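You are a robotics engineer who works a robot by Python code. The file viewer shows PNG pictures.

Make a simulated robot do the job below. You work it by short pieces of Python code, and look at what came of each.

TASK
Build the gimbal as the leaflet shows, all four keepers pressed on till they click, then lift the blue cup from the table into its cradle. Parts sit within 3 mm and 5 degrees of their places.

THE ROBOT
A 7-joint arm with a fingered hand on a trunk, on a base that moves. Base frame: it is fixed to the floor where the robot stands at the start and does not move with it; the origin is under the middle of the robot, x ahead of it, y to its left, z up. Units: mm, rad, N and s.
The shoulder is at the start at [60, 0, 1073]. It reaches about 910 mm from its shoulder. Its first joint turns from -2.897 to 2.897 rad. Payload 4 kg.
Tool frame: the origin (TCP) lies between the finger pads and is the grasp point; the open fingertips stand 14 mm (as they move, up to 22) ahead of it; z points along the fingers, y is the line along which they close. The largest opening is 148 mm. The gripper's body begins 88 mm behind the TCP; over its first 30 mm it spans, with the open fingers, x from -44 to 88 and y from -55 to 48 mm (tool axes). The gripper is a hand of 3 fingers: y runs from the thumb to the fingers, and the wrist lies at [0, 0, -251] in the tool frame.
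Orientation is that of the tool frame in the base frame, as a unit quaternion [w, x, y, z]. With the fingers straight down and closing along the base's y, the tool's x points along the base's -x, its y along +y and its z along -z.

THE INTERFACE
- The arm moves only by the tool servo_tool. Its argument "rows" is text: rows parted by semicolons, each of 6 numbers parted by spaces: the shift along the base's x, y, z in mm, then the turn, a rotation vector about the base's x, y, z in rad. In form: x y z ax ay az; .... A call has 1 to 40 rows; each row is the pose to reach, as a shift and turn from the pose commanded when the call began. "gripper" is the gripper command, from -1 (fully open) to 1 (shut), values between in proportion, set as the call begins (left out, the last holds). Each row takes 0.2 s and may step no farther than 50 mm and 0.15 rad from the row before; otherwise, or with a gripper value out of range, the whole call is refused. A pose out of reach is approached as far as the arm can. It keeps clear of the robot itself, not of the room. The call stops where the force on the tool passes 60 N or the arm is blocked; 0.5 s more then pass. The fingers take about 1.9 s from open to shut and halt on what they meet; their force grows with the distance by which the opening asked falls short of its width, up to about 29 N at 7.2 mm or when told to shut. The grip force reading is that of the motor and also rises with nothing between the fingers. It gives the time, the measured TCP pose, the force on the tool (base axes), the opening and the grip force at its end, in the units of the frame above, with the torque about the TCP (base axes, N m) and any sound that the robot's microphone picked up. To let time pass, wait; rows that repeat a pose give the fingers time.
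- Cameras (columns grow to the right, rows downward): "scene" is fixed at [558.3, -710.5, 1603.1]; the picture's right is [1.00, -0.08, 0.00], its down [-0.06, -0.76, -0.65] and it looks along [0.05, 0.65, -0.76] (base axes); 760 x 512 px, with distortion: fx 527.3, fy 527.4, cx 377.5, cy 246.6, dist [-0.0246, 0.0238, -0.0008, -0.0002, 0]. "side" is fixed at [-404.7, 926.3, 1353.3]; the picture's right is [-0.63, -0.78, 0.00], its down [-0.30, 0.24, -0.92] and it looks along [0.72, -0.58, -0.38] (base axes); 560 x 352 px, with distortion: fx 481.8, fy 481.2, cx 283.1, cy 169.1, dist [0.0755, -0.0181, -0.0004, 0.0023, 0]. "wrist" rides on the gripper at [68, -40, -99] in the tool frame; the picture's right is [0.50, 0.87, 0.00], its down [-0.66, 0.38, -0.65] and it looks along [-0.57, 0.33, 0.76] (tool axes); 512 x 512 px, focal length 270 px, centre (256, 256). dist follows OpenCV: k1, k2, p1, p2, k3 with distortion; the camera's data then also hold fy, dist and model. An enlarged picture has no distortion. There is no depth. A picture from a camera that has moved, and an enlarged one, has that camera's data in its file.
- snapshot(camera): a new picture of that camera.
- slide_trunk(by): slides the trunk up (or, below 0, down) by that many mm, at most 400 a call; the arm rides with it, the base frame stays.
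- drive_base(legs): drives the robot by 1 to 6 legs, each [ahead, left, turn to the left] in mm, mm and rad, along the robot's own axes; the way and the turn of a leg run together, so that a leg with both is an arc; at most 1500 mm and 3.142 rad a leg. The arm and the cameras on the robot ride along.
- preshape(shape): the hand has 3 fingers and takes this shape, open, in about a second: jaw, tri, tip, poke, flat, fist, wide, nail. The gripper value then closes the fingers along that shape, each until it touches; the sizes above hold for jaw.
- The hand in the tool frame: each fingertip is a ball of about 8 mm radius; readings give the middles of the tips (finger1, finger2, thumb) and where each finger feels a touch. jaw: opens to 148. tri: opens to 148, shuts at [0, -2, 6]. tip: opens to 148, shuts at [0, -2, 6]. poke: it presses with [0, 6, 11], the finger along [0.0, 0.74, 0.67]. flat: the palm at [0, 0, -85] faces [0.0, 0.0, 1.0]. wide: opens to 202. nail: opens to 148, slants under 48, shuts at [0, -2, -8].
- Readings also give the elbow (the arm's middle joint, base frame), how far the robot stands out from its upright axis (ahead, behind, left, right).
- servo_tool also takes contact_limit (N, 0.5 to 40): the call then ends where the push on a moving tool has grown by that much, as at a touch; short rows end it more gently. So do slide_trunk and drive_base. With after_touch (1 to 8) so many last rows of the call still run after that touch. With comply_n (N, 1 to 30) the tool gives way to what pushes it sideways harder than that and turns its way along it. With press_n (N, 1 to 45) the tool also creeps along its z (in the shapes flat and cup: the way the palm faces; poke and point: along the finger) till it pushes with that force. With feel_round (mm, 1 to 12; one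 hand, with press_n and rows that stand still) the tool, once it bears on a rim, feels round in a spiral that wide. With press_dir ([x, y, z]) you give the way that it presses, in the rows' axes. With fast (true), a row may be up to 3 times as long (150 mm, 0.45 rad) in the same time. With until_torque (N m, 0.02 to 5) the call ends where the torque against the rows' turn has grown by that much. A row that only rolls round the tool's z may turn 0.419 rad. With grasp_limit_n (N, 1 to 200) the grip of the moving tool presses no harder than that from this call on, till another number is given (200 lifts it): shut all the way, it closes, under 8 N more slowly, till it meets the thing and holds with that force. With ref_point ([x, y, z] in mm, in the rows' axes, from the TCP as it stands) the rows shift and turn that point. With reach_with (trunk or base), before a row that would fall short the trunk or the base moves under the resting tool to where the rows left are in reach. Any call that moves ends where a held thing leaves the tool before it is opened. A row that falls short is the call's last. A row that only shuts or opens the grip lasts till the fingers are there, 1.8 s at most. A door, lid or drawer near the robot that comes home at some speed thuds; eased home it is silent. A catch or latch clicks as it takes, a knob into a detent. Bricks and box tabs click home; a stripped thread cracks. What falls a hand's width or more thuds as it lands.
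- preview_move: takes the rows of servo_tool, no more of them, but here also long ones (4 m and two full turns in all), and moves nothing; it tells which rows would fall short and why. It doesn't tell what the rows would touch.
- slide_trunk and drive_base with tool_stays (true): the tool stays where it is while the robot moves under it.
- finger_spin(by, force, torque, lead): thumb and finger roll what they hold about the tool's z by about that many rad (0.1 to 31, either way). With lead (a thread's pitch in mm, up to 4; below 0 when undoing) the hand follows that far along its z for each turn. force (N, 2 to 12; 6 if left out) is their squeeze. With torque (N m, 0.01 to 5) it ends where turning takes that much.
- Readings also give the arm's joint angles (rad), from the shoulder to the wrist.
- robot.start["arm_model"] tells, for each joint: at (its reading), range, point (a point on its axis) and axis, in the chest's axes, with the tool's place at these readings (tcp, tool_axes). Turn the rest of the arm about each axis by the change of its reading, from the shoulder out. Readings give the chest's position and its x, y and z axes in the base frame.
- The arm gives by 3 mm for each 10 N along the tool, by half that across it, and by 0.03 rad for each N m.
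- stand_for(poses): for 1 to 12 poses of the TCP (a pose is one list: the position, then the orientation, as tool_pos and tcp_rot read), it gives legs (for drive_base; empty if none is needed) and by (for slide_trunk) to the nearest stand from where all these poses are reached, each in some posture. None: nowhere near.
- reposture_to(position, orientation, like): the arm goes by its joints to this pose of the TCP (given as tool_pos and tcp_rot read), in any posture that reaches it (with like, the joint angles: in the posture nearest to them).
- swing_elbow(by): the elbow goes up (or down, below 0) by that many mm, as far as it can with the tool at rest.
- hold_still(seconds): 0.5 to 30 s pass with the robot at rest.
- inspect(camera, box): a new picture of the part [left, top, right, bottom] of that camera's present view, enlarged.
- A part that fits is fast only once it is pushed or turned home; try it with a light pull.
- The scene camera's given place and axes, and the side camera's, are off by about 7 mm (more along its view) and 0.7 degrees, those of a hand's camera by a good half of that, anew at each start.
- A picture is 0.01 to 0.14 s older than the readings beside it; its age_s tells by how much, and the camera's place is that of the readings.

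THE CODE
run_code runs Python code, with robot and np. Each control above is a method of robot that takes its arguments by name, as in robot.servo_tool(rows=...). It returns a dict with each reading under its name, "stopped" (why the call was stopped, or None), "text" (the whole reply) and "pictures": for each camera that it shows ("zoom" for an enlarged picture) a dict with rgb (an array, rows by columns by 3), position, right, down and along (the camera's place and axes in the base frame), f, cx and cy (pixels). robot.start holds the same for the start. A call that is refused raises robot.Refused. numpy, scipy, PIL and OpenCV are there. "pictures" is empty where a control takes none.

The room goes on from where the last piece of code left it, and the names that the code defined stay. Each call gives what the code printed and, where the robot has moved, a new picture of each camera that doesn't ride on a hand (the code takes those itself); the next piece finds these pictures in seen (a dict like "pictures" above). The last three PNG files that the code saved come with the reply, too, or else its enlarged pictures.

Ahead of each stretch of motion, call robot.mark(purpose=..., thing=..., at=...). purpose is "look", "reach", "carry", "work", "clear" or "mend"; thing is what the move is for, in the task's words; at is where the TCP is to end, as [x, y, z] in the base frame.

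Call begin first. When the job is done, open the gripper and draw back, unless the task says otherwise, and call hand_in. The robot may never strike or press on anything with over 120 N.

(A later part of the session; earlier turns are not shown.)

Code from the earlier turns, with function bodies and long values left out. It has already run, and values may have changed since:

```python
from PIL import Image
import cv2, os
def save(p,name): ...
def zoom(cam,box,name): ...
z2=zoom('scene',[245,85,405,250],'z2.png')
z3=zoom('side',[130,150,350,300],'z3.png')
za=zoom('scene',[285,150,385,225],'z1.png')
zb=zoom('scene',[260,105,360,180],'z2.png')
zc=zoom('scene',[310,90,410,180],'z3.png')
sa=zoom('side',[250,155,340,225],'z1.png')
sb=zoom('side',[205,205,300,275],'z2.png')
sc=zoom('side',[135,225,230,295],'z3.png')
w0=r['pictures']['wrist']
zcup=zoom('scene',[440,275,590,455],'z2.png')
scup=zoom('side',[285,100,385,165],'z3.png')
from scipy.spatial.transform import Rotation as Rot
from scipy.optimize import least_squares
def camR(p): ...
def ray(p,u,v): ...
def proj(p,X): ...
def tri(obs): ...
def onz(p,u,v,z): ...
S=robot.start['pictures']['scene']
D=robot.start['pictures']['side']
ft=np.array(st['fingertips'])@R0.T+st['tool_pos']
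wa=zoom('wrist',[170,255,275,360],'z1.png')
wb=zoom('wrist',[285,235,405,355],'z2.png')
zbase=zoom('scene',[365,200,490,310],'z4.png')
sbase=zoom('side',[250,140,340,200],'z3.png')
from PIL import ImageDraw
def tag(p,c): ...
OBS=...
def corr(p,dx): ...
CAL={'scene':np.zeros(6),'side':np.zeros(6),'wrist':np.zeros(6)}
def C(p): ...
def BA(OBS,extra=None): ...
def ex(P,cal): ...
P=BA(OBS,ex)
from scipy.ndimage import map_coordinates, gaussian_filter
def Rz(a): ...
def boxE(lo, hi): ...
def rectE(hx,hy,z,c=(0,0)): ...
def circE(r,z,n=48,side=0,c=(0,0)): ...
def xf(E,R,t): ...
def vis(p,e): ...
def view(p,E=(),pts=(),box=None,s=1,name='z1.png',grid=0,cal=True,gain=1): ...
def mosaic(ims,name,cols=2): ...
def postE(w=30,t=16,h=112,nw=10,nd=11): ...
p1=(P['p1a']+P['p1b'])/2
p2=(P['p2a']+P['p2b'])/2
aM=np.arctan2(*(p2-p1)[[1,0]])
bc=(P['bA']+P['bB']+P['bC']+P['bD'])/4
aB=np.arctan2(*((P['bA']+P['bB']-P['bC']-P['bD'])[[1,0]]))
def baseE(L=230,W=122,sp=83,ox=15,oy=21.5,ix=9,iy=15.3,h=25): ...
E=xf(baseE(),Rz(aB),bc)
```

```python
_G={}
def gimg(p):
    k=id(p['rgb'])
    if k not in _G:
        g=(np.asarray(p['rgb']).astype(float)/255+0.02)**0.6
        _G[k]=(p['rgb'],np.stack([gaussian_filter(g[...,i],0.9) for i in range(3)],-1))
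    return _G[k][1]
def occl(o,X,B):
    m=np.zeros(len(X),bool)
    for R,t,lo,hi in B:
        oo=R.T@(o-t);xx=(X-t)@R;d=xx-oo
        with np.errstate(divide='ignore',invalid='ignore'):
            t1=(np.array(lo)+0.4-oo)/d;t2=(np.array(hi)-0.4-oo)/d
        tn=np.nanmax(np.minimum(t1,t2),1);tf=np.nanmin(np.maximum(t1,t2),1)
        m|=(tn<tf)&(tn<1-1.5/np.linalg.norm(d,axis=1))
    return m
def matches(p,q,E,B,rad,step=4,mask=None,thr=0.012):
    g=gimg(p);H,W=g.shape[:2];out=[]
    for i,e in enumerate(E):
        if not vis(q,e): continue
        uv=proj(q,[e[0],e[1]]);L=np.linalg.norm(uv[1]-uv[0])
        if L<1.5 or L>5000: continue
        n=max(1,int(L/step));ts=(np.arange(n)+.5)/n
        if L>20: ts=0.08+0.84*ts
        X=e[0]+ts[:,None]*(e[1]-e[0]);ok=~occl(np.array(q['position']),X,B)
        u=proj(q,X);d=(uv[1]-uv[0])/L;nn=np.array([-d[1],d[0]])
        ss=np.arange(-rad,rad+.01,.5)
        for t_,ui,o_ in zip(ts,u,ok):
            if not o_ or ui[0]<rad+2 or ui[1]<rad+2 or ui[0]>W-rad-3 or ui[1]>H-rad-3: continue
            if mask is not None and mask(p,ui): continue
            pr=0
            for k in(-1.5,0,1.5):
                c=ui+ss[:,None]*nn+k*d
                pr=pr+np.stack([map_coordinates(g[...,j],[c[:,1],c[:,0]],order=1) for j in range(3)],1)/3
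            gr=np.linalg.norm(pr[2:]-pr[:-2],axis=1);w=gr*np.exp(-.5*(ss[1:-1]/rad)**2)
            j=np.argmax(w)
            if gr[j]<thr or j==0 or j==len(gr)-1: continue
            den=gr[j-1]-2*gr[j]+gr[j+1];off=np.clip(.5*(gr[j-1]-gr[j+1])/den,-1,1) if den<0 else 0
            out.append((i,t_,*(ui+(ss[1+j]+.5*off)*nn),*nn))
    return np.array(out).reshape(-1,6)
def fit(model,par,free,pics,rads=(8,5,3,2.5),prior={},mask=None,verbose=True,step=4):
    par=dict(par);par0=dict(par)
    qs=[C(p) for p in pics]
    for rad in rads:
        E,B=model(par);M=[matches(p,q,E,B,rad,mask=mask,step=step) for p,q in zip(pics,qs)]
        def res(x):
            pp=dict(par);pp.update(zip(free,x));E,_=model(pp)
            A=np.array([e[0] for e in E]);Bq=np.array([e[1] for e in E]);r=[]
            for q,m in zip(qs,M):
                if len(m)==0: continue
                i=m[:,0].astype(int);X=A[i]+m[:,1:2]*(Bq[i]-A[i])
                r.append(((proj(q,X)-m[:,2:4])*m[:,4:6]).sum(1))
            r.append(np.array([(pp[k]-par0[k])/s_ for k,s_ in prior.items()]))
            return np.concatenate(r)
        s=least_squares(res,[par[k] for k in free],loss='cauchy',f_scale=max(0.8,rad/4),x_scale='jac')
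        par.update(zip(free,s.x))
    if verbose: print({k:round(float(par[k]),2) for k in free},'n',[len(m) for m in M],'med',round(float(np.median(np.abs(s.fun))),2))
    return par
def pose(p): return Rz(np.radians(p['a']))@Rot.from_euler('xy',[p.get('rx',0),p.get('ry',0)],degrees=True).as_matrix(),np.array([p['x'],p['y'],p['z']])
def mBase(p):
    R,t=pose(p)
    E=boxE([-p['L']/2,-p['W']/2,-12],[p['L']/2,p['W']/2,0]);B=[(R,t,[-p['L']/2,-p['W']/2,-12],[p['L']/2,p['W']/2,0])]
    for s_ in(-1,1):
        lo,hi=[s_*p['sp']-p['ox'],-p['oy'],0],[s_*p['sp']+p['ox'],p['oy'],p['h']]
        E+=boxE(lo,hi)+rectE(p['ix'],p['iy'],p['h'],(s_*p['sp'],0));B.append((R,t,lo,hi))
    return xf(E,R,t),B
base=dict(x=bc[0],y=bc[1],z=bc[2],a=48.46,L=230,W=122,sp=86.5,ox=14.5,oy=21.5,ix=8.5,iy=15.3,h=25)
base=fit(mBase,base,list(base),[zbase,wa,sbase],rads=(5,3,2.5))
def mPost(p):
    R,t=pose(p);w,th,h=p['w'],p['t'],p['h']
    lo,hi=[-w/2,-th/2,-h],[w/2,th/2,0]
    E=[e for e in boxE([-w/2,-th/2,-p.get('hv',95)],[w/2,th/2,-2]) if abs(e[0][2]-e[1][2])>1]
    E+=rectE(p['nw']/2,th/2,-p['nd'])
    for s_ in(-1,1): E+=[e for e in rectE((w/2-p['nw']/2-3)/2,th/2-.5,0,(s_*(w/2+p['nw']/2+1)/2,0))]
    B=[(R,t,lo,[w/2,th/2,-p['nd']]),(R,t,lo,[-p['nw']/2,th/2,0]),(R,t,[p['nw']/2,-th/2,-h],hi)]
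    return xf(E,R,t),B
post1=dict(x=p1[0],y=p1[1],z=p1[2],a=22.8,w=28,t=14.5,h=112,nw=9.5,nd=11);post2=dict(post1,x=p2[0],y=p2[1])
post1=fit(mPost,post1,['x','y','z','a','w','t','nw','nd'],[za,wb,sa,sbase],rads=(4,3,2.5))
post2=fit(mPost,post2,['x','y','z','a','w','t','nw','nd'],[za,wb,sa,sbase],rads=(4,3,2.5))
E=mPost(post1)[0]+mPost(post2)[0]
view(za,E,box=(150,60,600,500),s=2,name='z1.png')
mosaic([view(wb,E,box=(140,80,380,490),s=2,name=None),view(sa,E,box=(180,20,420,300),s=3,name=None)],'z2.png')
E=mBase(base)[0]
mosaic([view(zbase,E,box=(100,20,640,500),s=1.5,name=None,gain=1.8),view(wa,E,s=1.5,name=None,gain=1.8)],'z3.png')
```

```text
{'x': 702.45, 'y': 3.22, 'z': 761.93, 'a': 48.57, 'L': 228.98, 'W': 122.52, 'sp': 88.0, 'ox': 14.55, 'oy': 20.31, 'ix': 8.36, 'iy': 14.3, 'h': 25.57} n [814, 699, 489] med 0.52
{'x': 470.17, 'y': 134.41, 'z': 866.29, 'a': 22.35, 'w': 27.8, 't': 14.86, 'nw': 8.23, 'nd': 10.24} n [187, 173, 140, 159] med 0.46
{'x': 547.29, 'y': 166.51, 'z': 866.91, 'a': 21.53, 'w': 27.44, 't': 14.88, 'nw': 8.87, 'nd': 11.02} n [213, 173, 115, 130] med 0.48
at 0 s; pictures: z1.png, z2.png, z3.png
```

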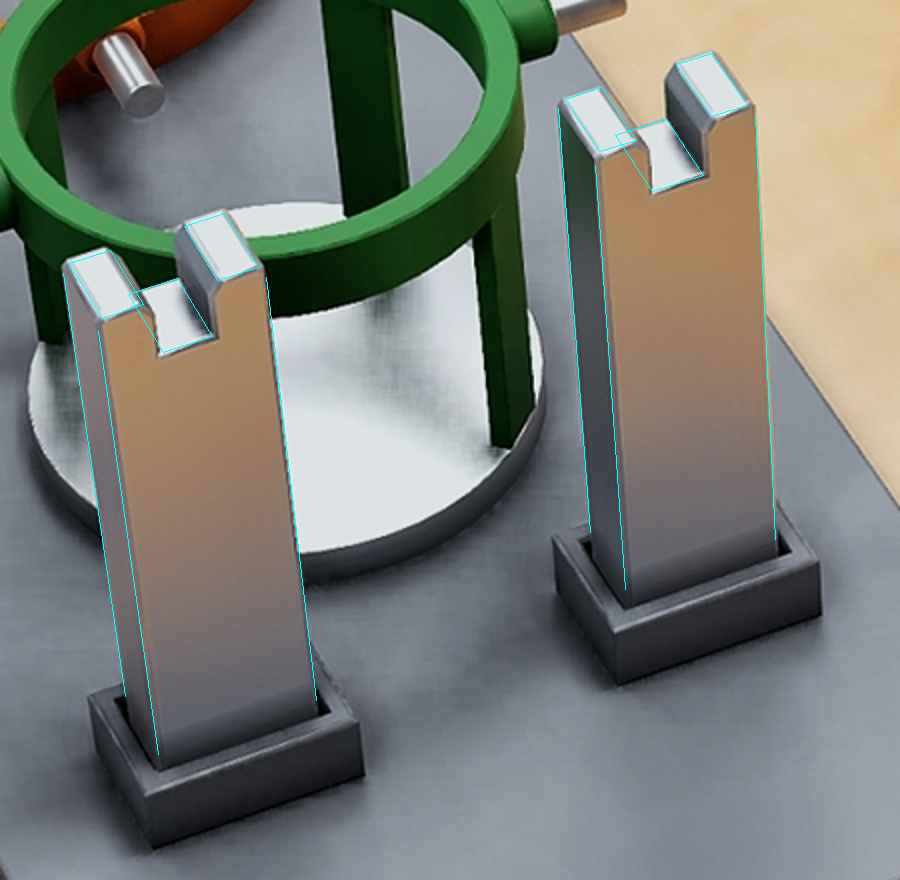

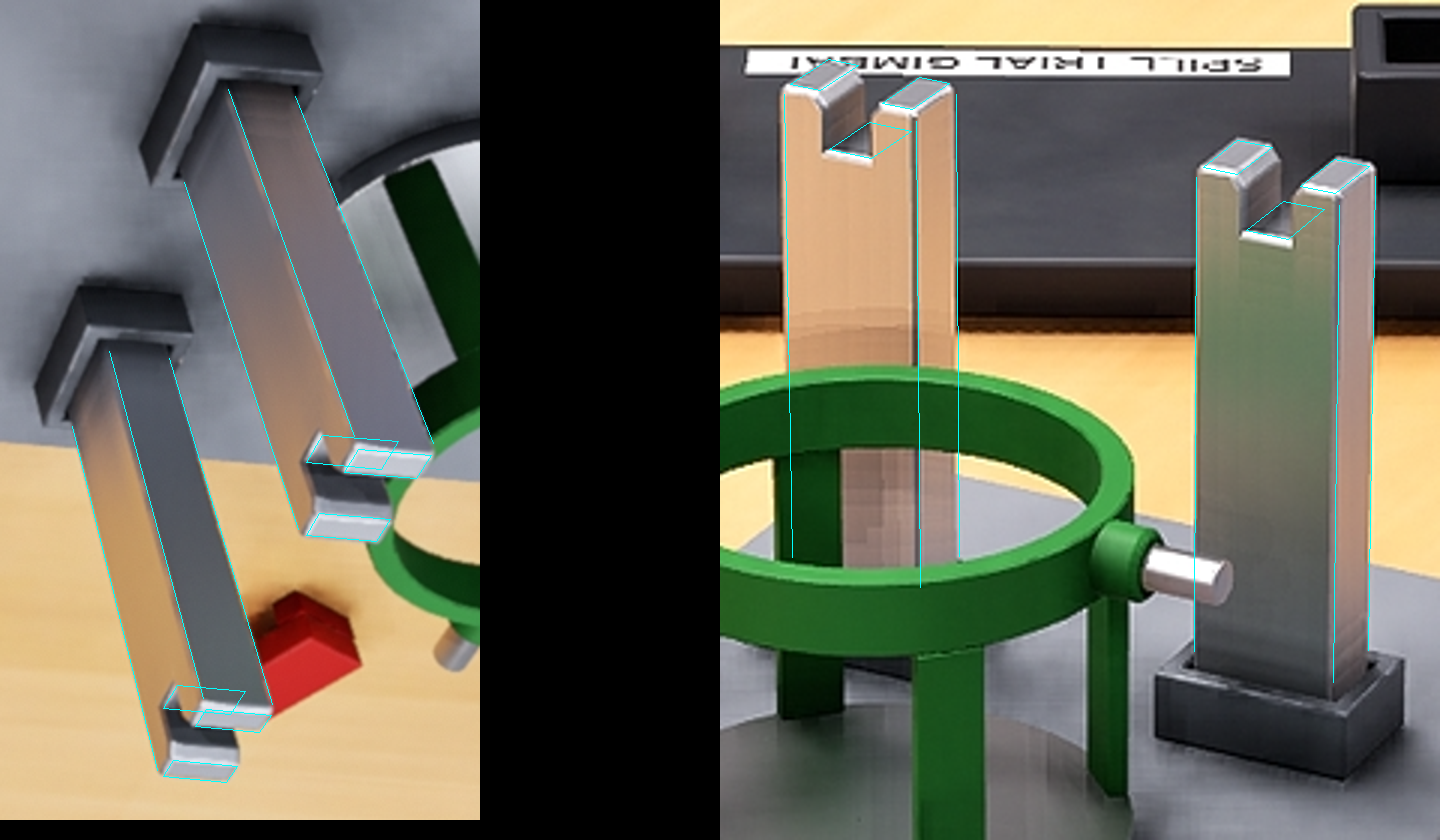

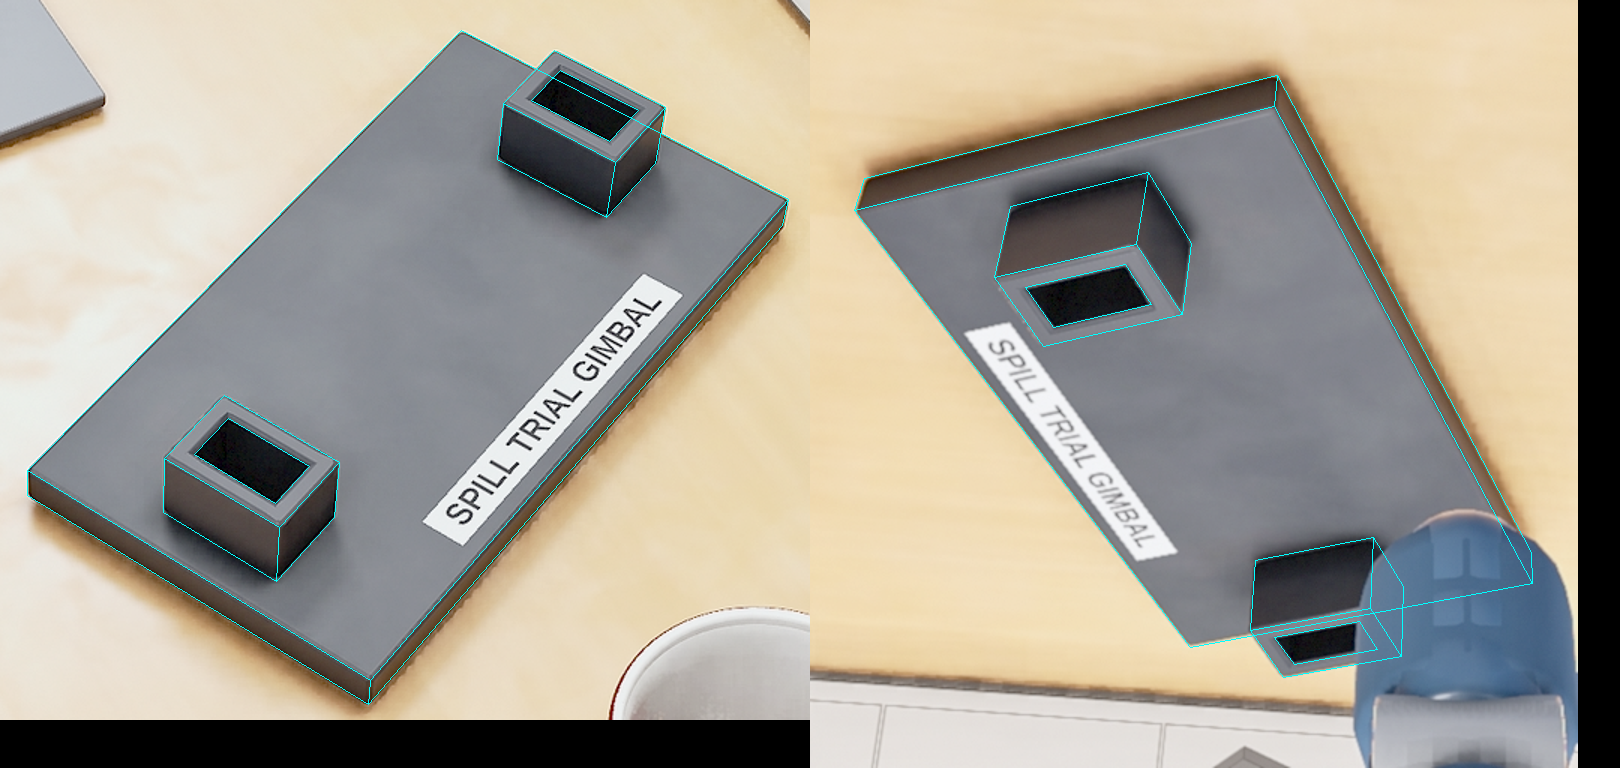

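```python
def cylE(p0,p1,r,campos=None,n=16):
    # a cylinder along any axis: end circles, and silhouette lines made with opposite face normals
    p0=np.array(p0,float);p1=np.array(p1,float);ax=(p1-p0)/np.linalg.norm(p1-p0)
    a=np.cross(ax,[0,0,1.]) if abs(ax[2])<.9 else np.array([1.,0,0]);a=a-ax*(a@ax);a/=np.linalg.norm(a);b=np.cross(ax,a);E=[]
    for i in range(n):
        u,v,m=[a*np.cos(t)+b*np.sin(t) for t in(2*np.pi*i/n,2*np.pi*(i+1)/n,2*np.pi*(i+.5)/n)]
        E.append((p1+r*u,p1+r*v,ax,m));E.append((p0+r*u,p0+r*v,m,m))
    return E
def mRing(p):
    # origin: middle of the pin axis; pins along x, forks along y
    R,t=pose(p);zt=-p['dz'];zb_=zt-p['h']
    E=circE(p['ro'],zt)+circE(p['ri'],zt)+circE(p['ro'],zb_,side=1)+circE(p['ri'],zb_,side=-1);B=[]
    rm=(p['ro']+p['ri'])/2
    for s_ in(-1,1):
        E+=cylE([s_*p['sh'],0,0],[s_*p['pe'],0,0],4)+cylE([s_*(rm+p['bx']),0,0],[s_*p['sh'],0,0],p['sr'])
        lo,hi=[s_*rm-p['bx'],-p['by'],zt],[s_*rm+p['bx'],p['by'],p['bz']];E+=boxE(lo,hi);B.append((R,t,lo,hi))
        for k in(-1,1):
            xs=sorted([k*p['fi'],k*p['fo']]);lo,hi=[xs[0],s_*p['fr']-p['ft']/2,zt],[xs[1],s_*p['fr']+p['ft']/2,p['fz']];E+=boxE(lo,hi);B.append((R,t,lo,hi))
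    return xf(E,R,t),B
rc=(P['ringpinA']+P['ringpinB'])/2;dv=P['ringpinA']-P['ringpinB'];print(rc,np.linalg.norm(dv),np.degrees(np.arctan2(dv[1],dv[0])))
ring=dict(x=rc[0],y=rc[1],z=rc[2],a=112.7,ro=66,ri=55,h=14,dz=9,pe=94.3,sh=79,sr=7,bx=7,by=8,bz=7,fi=4.5,fo=13.5,fr=60.5,ft=9,fz=6)
E=mRing(ring)[0]
view(zb,E,box=(100,100,500,450),s=2.5,name='z1.png')
view(sb,E,box=(130,50,450,290),s=3,name='z2.png')
def mCr(p):
    R,t=pose(p)
    E=circE(p['ro'],p['zt'])+circE(p['ri'],p['zt'])+circE(p['ro'],p['zt']-p['h'],side=1)+circE(p['ri'],p['zt']-p['h'],side=-1)
    E+=circE(p['rd'],p['zd'])+circE(p['rd'],p['zb'],side=1)
    for s_ in(-1,1):
        E+=cylE([s_*p['sh'],0,0],[s_*p['pe'],0,0],4)+cylE([s_*p['ro'],0,0],[s_*p['sh'],0,0],p['sr'])
    return xf(E,R,t),[]
gc=(P['gpin1']+P['gpin2'])/2;dv=P['gpin2']-P['gpin1'];print(gc,np.linalg.norm(dv),np.degrees(np.arctan2(dv[1],dv[0])))
cr=dict(x=gc[0],y=gc[1],z=gc[2],a=22.6,ro=45,ri=39,zt=6,h=13,rd=45,zd=-62,zb=-68.6,pe=66.4,sh=53,sr=7)
E=mCr(cr)[0]
mosaic([view(za,E,box=(70,0,480,360),s=2,name=None),view(sa,E,box=(100,120,370,350),s=3,name=None)],'z3.png')
```

```text
[419.3  365.71 777.15] 188.6616207786516 112.74047887924793
[480.01 220.86 822.62] 132.8275082817531 22.627890291257806
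at 0 s; pictures: z1.png, z2.png, z3.png
```

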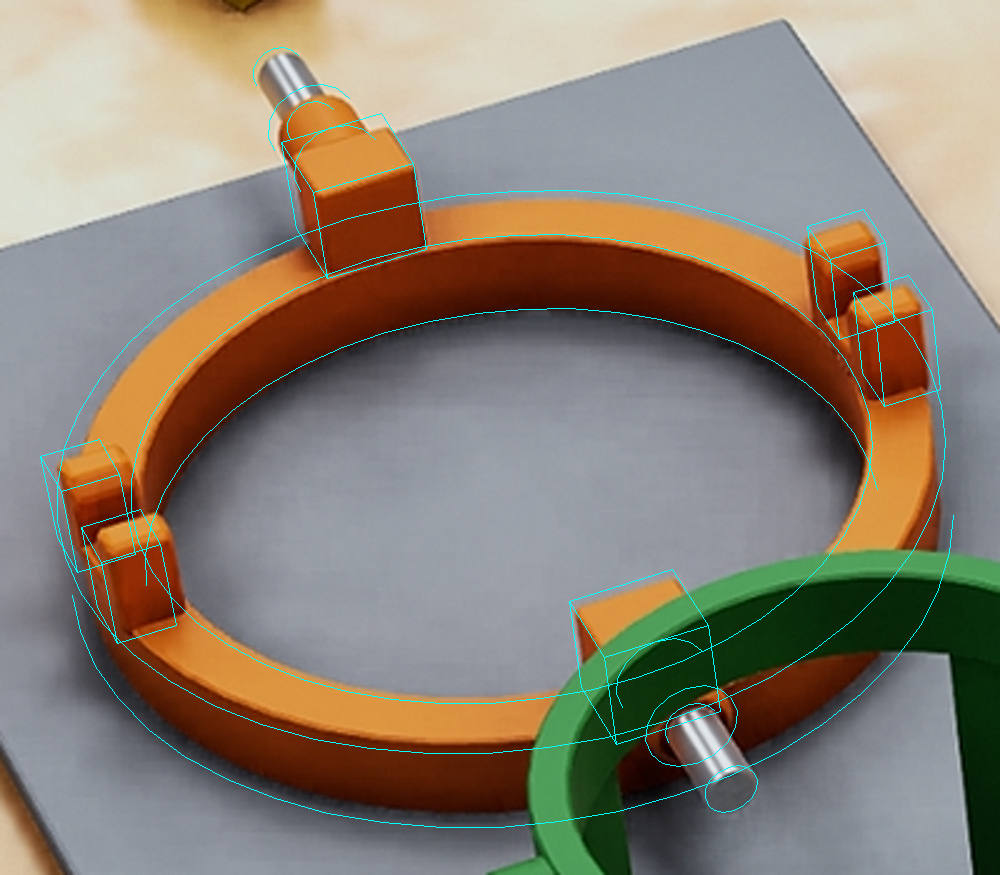

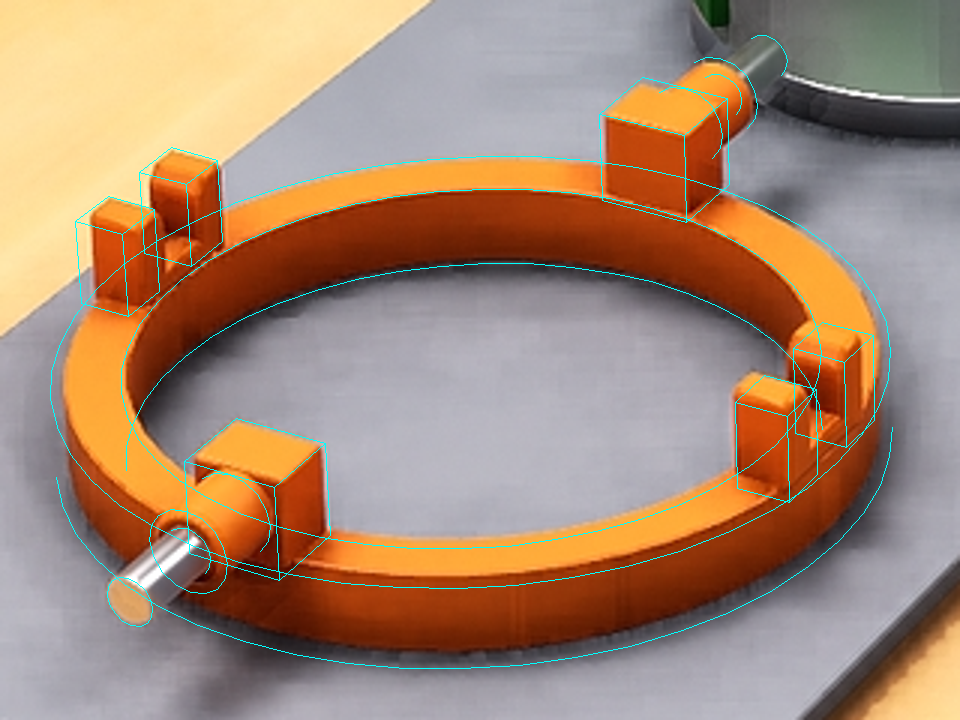

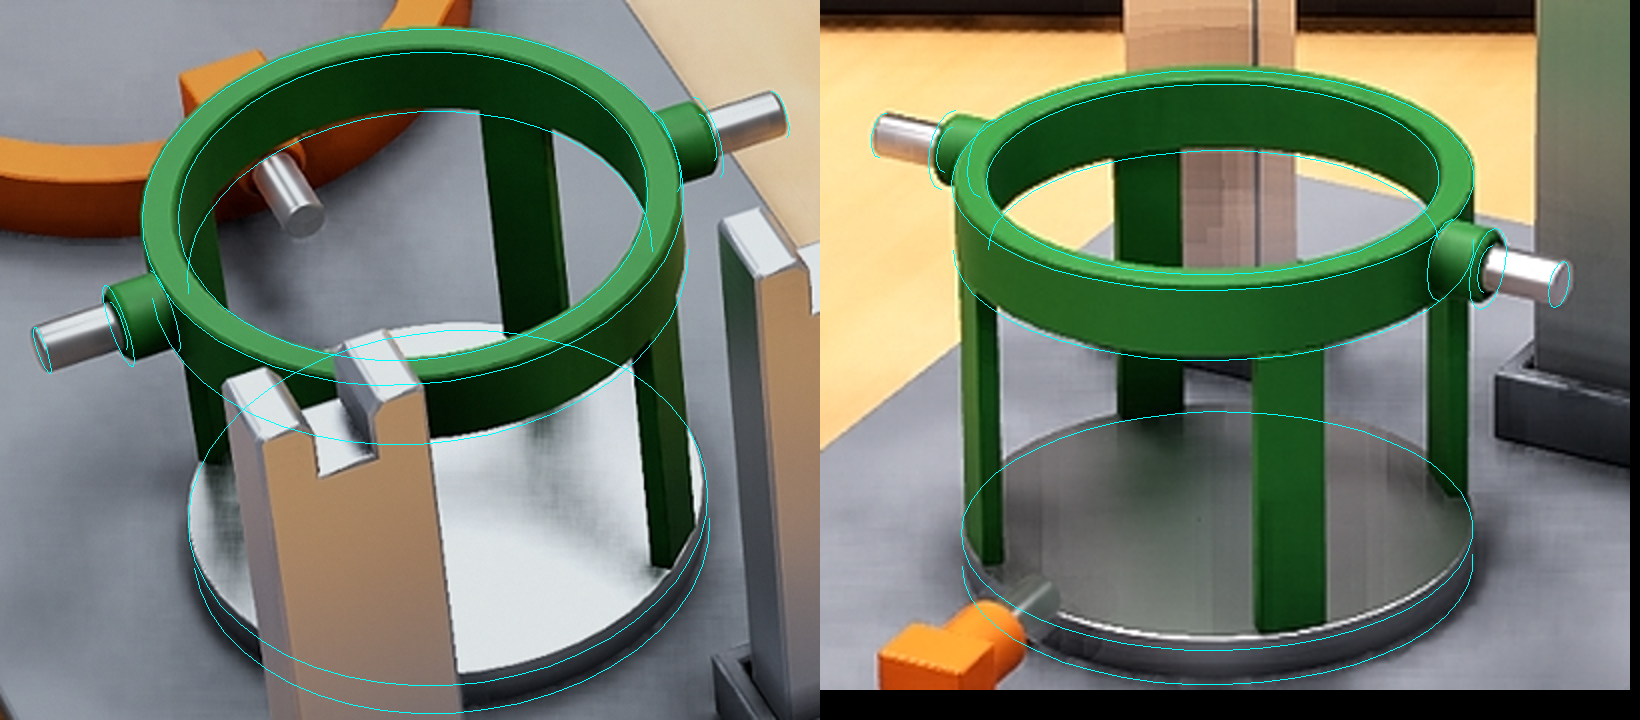

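```python
ring.update(ro=63.7,ri=54.5,fr=59,fo=12.5,fi=4.5,sr=6.5,bx=6.5,by=7.5)
ring=fit(mRing,ring,list(ring),[zb,sb],rads=(4,3,2.5))
cr.update(zd=-60,zb=-68,sr=6.5)
cr=fit(mCr,cr,list(cr),[za,sa,wb],rads=(4,3,2.5))
def mK(p):
    # origin: middle of the top face; long axis x
    R,t=pose(p);lo,hi=[-p['L']/2,-p['W']/2,-p['hc']],[p['L']/2,p['W']/2,0];E=boxE(lo,hi);B=[(R,t,lo,hi)]
    for s_ in(-1,1):
        xs=sorted([s_*p['li'],s_*p['L']/2]);lo,hi=[xs[0],-p['W']/2,-p['H']],[xs[1],p['W']/2,-p['hc']];E+=boxE(lo,hi);B.append((R,t,lo,hi))
    return xf(E,R,t),B
kz={}
for n,c in (('y1',(281,114)),('y2',(333,101)),('r1',(346,125)),('r2',(382,164))):
    kz[n]=[tag(zoom('scene',[c[0]-40,c[1]-27,c[0]+40,c[1]+27],'t.png'),'scene')]
for n,c in (('y1',(206,280)),('y2',(153,260)),('r1',(192,237)),('r2',(230,205))):
    kz[n].append(tag(zoom('side',[c[0]-35,c[1]-22,c[0]+35,c[1]+22],'t.png'),'side'))
os.remove('t.png')
ims=[view(kz[n][0],box=(280,175,480,335),s=2,name=None,grid=20) for n in kz]+[view(kz[n][1],box=(180,95,380,255),s=2,name=None,grid=20) for n in kz]
mosaic(ims,'z1.png',4)
view(zb,mRing(ring)[0],box=(100,100,500,450),s=2.5,name='z2.png')
```

```text
{'x': 419.67, 'y': 365.28, 'z': 777.0, 'a': 112.61, 'ro': 63.79, 'ri': 53.87, 'h': 13.19, 'dz': 8.46, 'pe': 93.85, 'sh': 79.3, 'sr': 5.55, 'bx': 5.78, 'by': 7.68, 'bz': 6.78, 'fi': 5.87, 'fo': 11.49, 'fr': 58.91, 'ft': 9.7, 'fz': 6.46} n [745, 621] med 0.33
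{'x': 479.54, 'y': 220.75, 'z': 823.26, 'a': 22.73, 'ro': 44.76, 'ri': 39.24, 'zt': 6.27, 'h': 13.11, 'rd': 44.64, 'zd': -60.3, 'zb': -68.18, 'pe': 66.52, 'sh': 53.57, 'sr': 5.29} n [587, 355, 390] med 0.41
at 0 s; pictures: z1.png, z2.png
```

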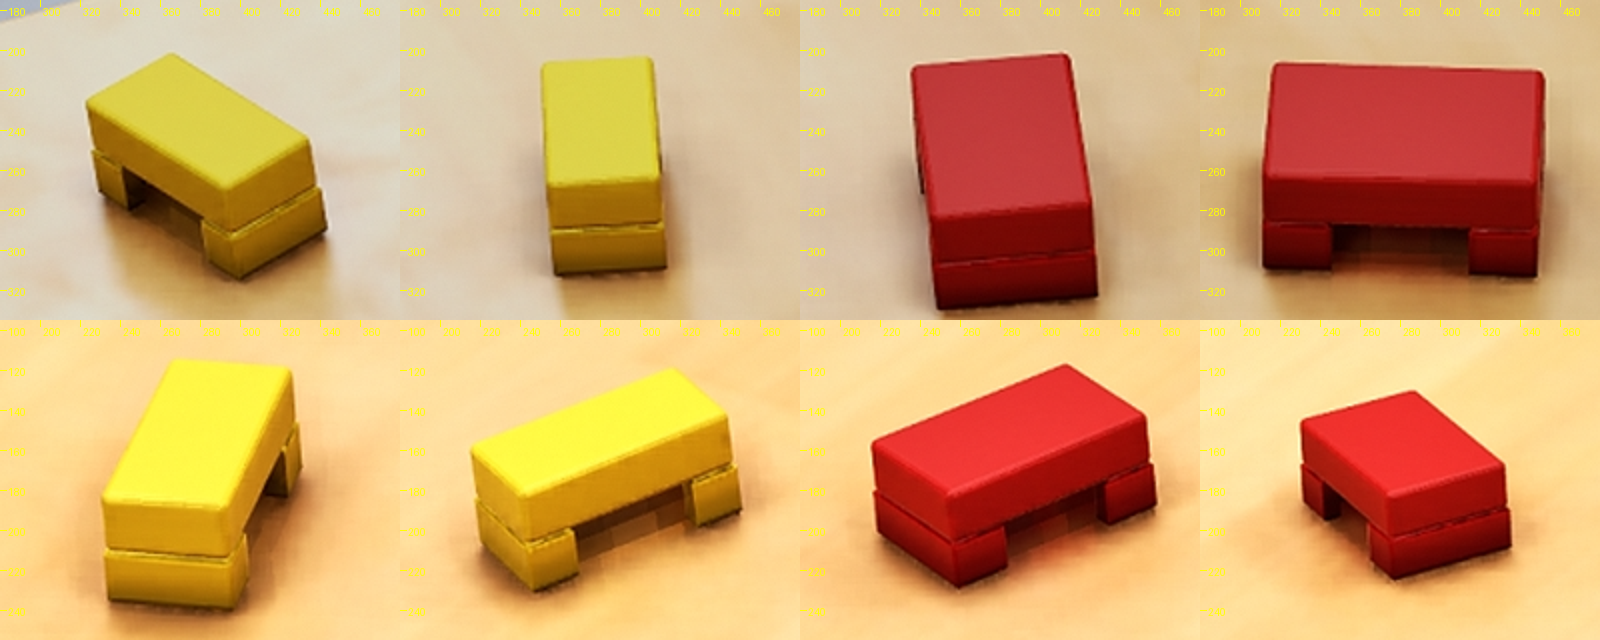

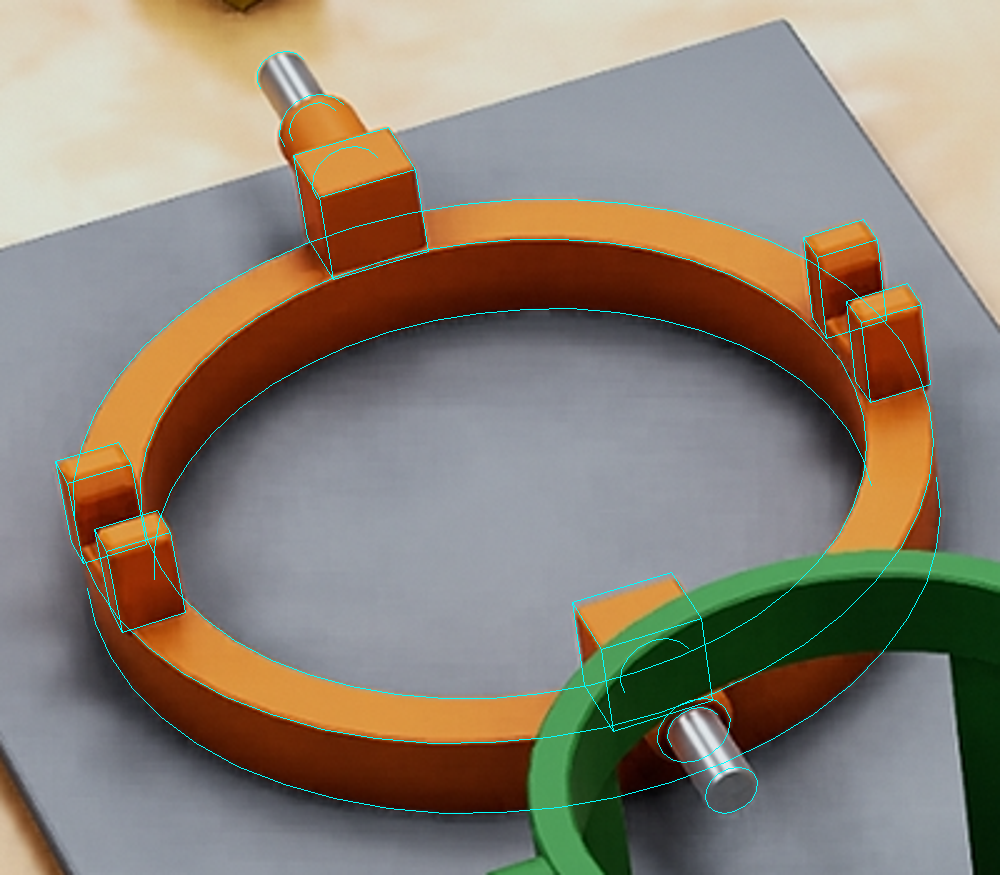

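```python
K={}
cor={'y1':[(323,225),(366,201),(435,243),(393,269)],'y2':[(350,206),(405,203),(409,262),(353,265)],'r1':[(335,208),(414,201),(425,273),(345,281)],'r2':[(316,206),(452,210),(449,266),(311,261)]}
for n in cor:
    c=np.array([onz(C(kz[n][0]),u,v,765) for u,v in cor[n]]);m=c.mean(0)
    e1=(c[1]-c[0]+c[2]-c[3])/2;e2=(c[3]-c[0]+c[2]-c[1])/2
    if np.linalg.norm(e1)<np.linalg.norm(e2): e1,e2=e2,e1
    k=dict(x=m[0],y=m[1],z=765,a=np.degrees(np.arctan2(e1[1],e1[0])),L=np.linalg.norm(e1),W=np.linalg.norm(e2),hc=8,H=15,li=9)
    print(n,{a:round(float(b),1) for a,b in k.items()})
    K[n]=fit(mK,k,list(k),kz[n],rads=(8,5,3,2.5),step=3)
ims=[view(kz[n][0],mK(K[n])[0],box=(280,175,480,335),s=2,name=None) for n in kz]+[view(kz[n][1],mK(K[n])[0],box=(180,95,380,255),s=2,name=None) for n in kz]
mosaic(ims,'z1.png',4)
def mCup(p):
    R,t=pose(p);E=circE(p['rt'],0)+circE(p['rb'],-p['h'],side=1)
    return xf(E,R,t),[]
cup=dict(x=747.3,y=-374.6,z=850.6,a=0,rt=37.5,rb=28,h=99)
zcup2=tag(zoom('scene',[440,370,540,455],'t.png'),'scene');scup2=tag(zoom('side',[335,108,395,155],'t.png'),'side');os.remove('t.png')
cup=fit(mCup,cup,['x','y','z','rt'],[zcup2,scup2],rads=(8,5,3))
E=mCup(cup)[0]
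mosaic([view(zcup2,E,box=(150,0,600,511),s=1.5,name=None),view(scup2,E,box=(130,0,430,350),s=2.2,name=None)],'z2.png')
view(S,box=(0,100,380,512),s=2.4,name='z3.png',grid=20)
```

```text
y1 {'x': 366.1, 'y': 524.9, 'z': 765.0, 'a': -46.8, 'L': 31.1, 'W': 16.3, 'hc': 8.0, 'H': 15.0, 'li': 9.0}
{'x': 365.46, 'y': 527.36, 'z': 763.02, 'a': -47.14, 'L': 31.85, 'W': 16.84, 'hc': 7.55, 'H': 15.04, 'li': 8.81} n [234, 261] med 0.43
y2 {'x': 508.4, 'y': 576.4, 'z': 765.0, 'a': -88.6, 'L': 30.6, 'W': 16.5, 'hc': 8.0, 'H': 15.0, 'li': 9.0}
{'x': 508.38, 'y': 577.37, 'z': 763.76, 'a': -88.78, 'L': 32.05, 'W': 17.14, 'hc': 7.55, 'H': 15.9, 'li': 9.79} n [241, 179] med 0.31
r1 {'x': 542.1, 'y': 459.3, 'z': 765.0, 'a': -86.5, 'L': 34.0, 'W': 22.5, 'hc': 8.0, 'H': 15.0, 'li': 9.0}
{'x': 542.11, 'y': 460.93, 'z': 763.63, 'a': -86.54, 'L': 35.21, 'W': 22.89, 'hc': 8.45, 'H': 16.71, 'li': 9.48} n [280, 244] med 0.46
r2 {'x': 627.3, 'y': 296.1, 'z': 765.0, 'a': -7.0, 'L': 35.7, 'W': 22.1, 'hc': 8.0, 'H': 15.0, 'li': 9.0}
{'x': 627.45, 'y': 297.87, 'z': 763.4, 'a': -6.87, 'L': 35.99, 'W': 22.33, 'hc': 8.3, 'H': 16.18, 'li': 9.03} n [339, 223] med 0.4
{'x': 747.22, 'y': -374.24, 'z': 850.07, 'rt': 37.48} n [208, 59] med 0.22
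at 0 s; pictures: z1.png, z2.png, z3.png
```

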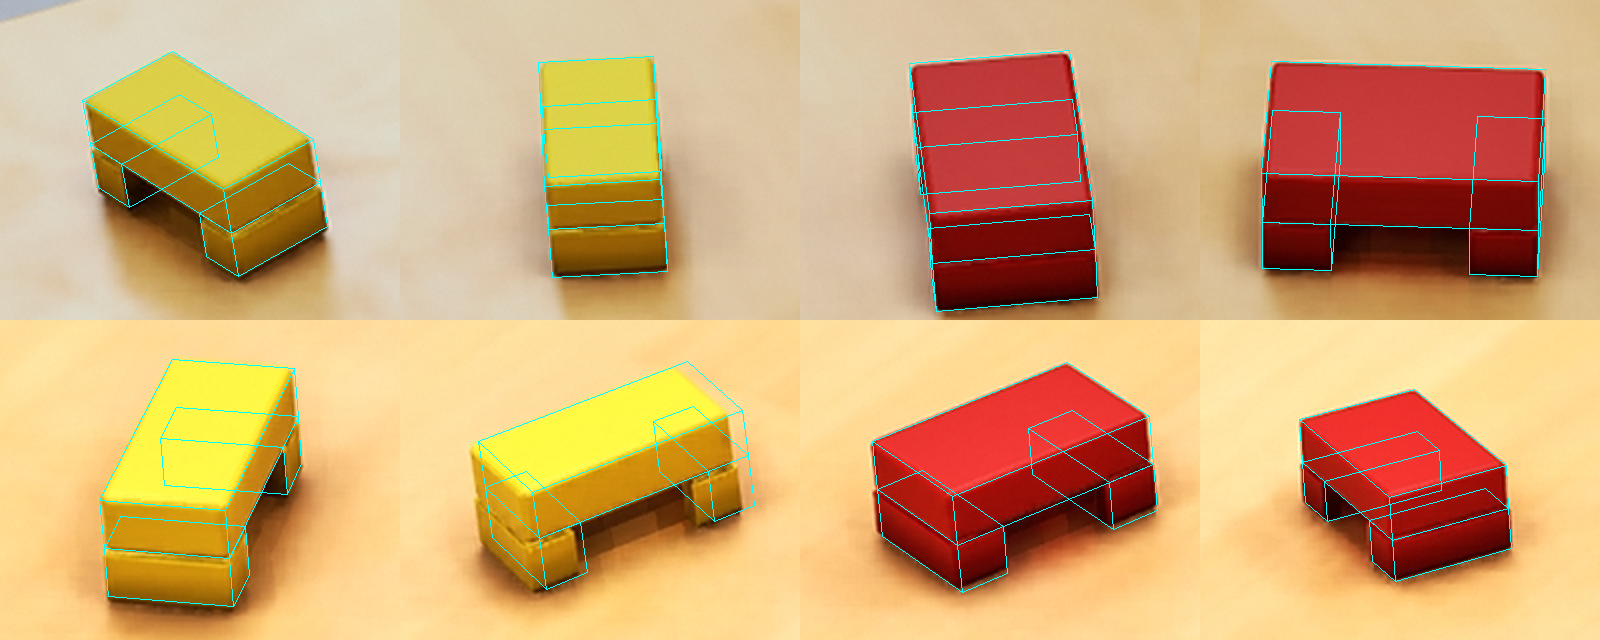

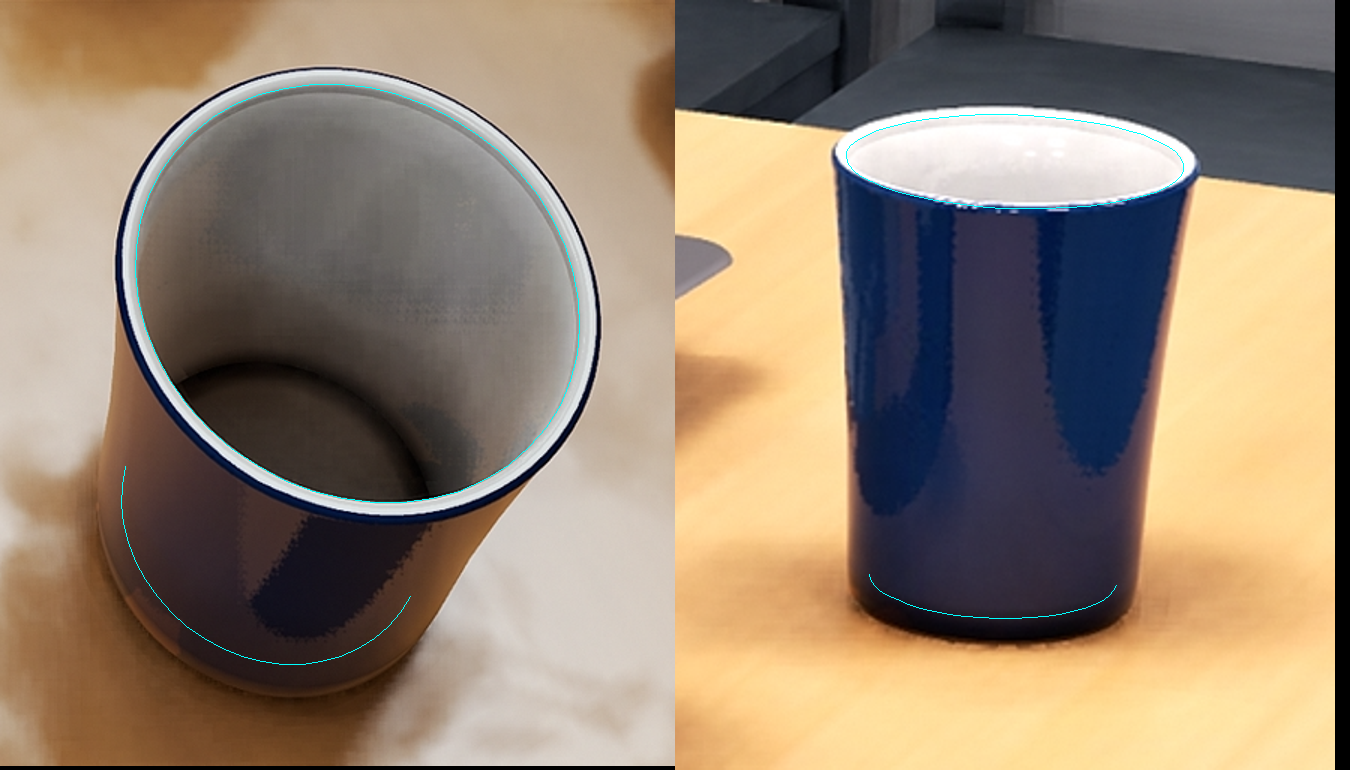

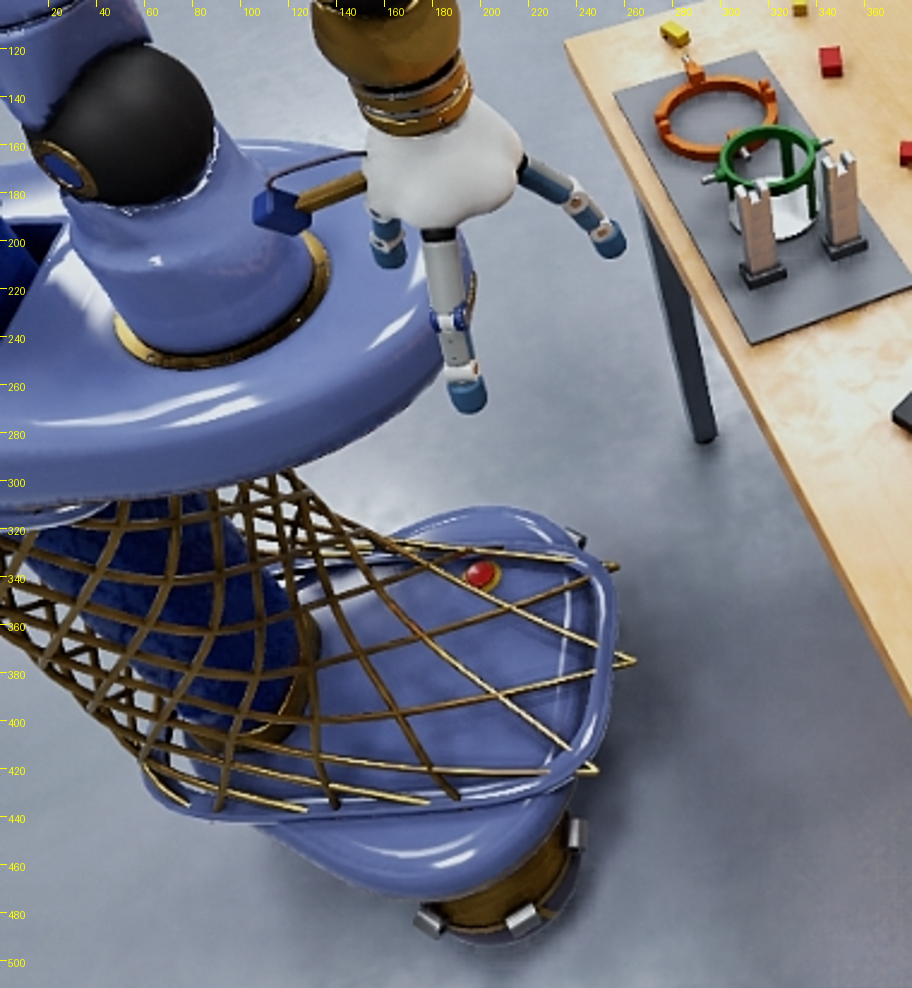

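```python
h1=tag(zoom('scene',[130,150,275,280],'z1.png'),'scene')
h2=tag(zoom('side',[380,35,470,120],'z2.png'),'side')
view(h1,pts=ft,s=1.6,name='z1.png');view(h2,pts=ft,s=2,name='z2.png')
def Rphi(phi):
    a=np.radians(phi);y=np.array([np.cos(a),np.sin(a),0]);z=np.array([0,0,-1.]);return np.stack([np.cross(y,z),y,z],1)
def quat(R): return np.roll(Rot.from_matrix(R).as_quat(),1)
def Rq(q): return Rot.from_quat(np.roll(q,-1)).as_matrix()
ub=np.array([np.cos(np.radians(base['a'])),np.sin(np.radians(base['a'])),0]);vb=np.array([-ub[1],ub[0],0])
BC=np.array([base['x'],base['y'],base['z']]);S1=BC-88*ub;S2=BC+88*ub;print(S1,S2)
poses=[([470,134,852],112),([547,166,852],112),([*S1[:2],900],48.5),([*S2[:2],900],48.5),([420,365,768],22),([480,221,830],22),([508,577,766],0),([365,527,766],43),([*BC[:2],930],-41)]
print(robot.stand_for(poses=[[*map(float,p),*map(float,quat(Rphi(a)))] for p,a in poses]))
print(robot.stand_for(poses=[[*map(float,p),*map(float,quat(Rphi(a)))] for p,a in poses+[([747,-374,840],0)]]))
print('table edge',onz(C(S),235,117,749),onz(C(S),437,511,749))
print('leaflet',onz(C(S),456,176,750),onz(C(S),569,295,750),tri([(C(S),525,62),(C(D),163,95)]),tri([(C(S),674,178),(C(D),241,71)]))
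for z in (850,880,910): print('platform',z,[onz(C(S),u,v,z)[:2] for u,v in((197,222),(182,255),(140,285),(80,301))])
```

```text
[644.21 -62.76 761.93] [760.68  69.19 761.93]
{'stopped': None, 'text': 'legs: [[150.0, 150.0, 0.0]]\nby: 0.0', 'legs': [[150.0, 150.0, 0.0]], 'by': 0.0, 'pictures': {}}
{'stopped': None, 'text': 'legs: [[375.0, 0.0, 0.0]]\nby: -300.0', 'legs': [[375.0, 0.0, 0.0]], 'by': -300.0, 'pictures': {}}
table edge [237.37 533.14 749.  ] [ 654.82 -497.47  749.  ]
leaflet [804.32 248.4  750.  ] [ 973.05 -118.9   750.  ] (array([ 939.29,  317.13, 1010.58]), [1.9, 1.9]) (array([1097.83,  -70.9 , 1011.5 ]), [0.1, 0.1])
platform 850 [array([237.86,  39.62]), array([222.93, -45.36]), array([ 158.98, -111.75]), array([  60.15, -140.34])]
platform 880 [array([250.37,  10.39]), array([236.03, -71.25]), array([ 174.58, -135.03]), array([  79.63, -162.5 ])]
platform 910 [array([262.88, -18.83]), array([249.12, -97.14]), array([ 190.19, -158.32]), array([  99.12, -184.67])]
at 0 s; pictures: scene, side, z1.png, z2.png
```

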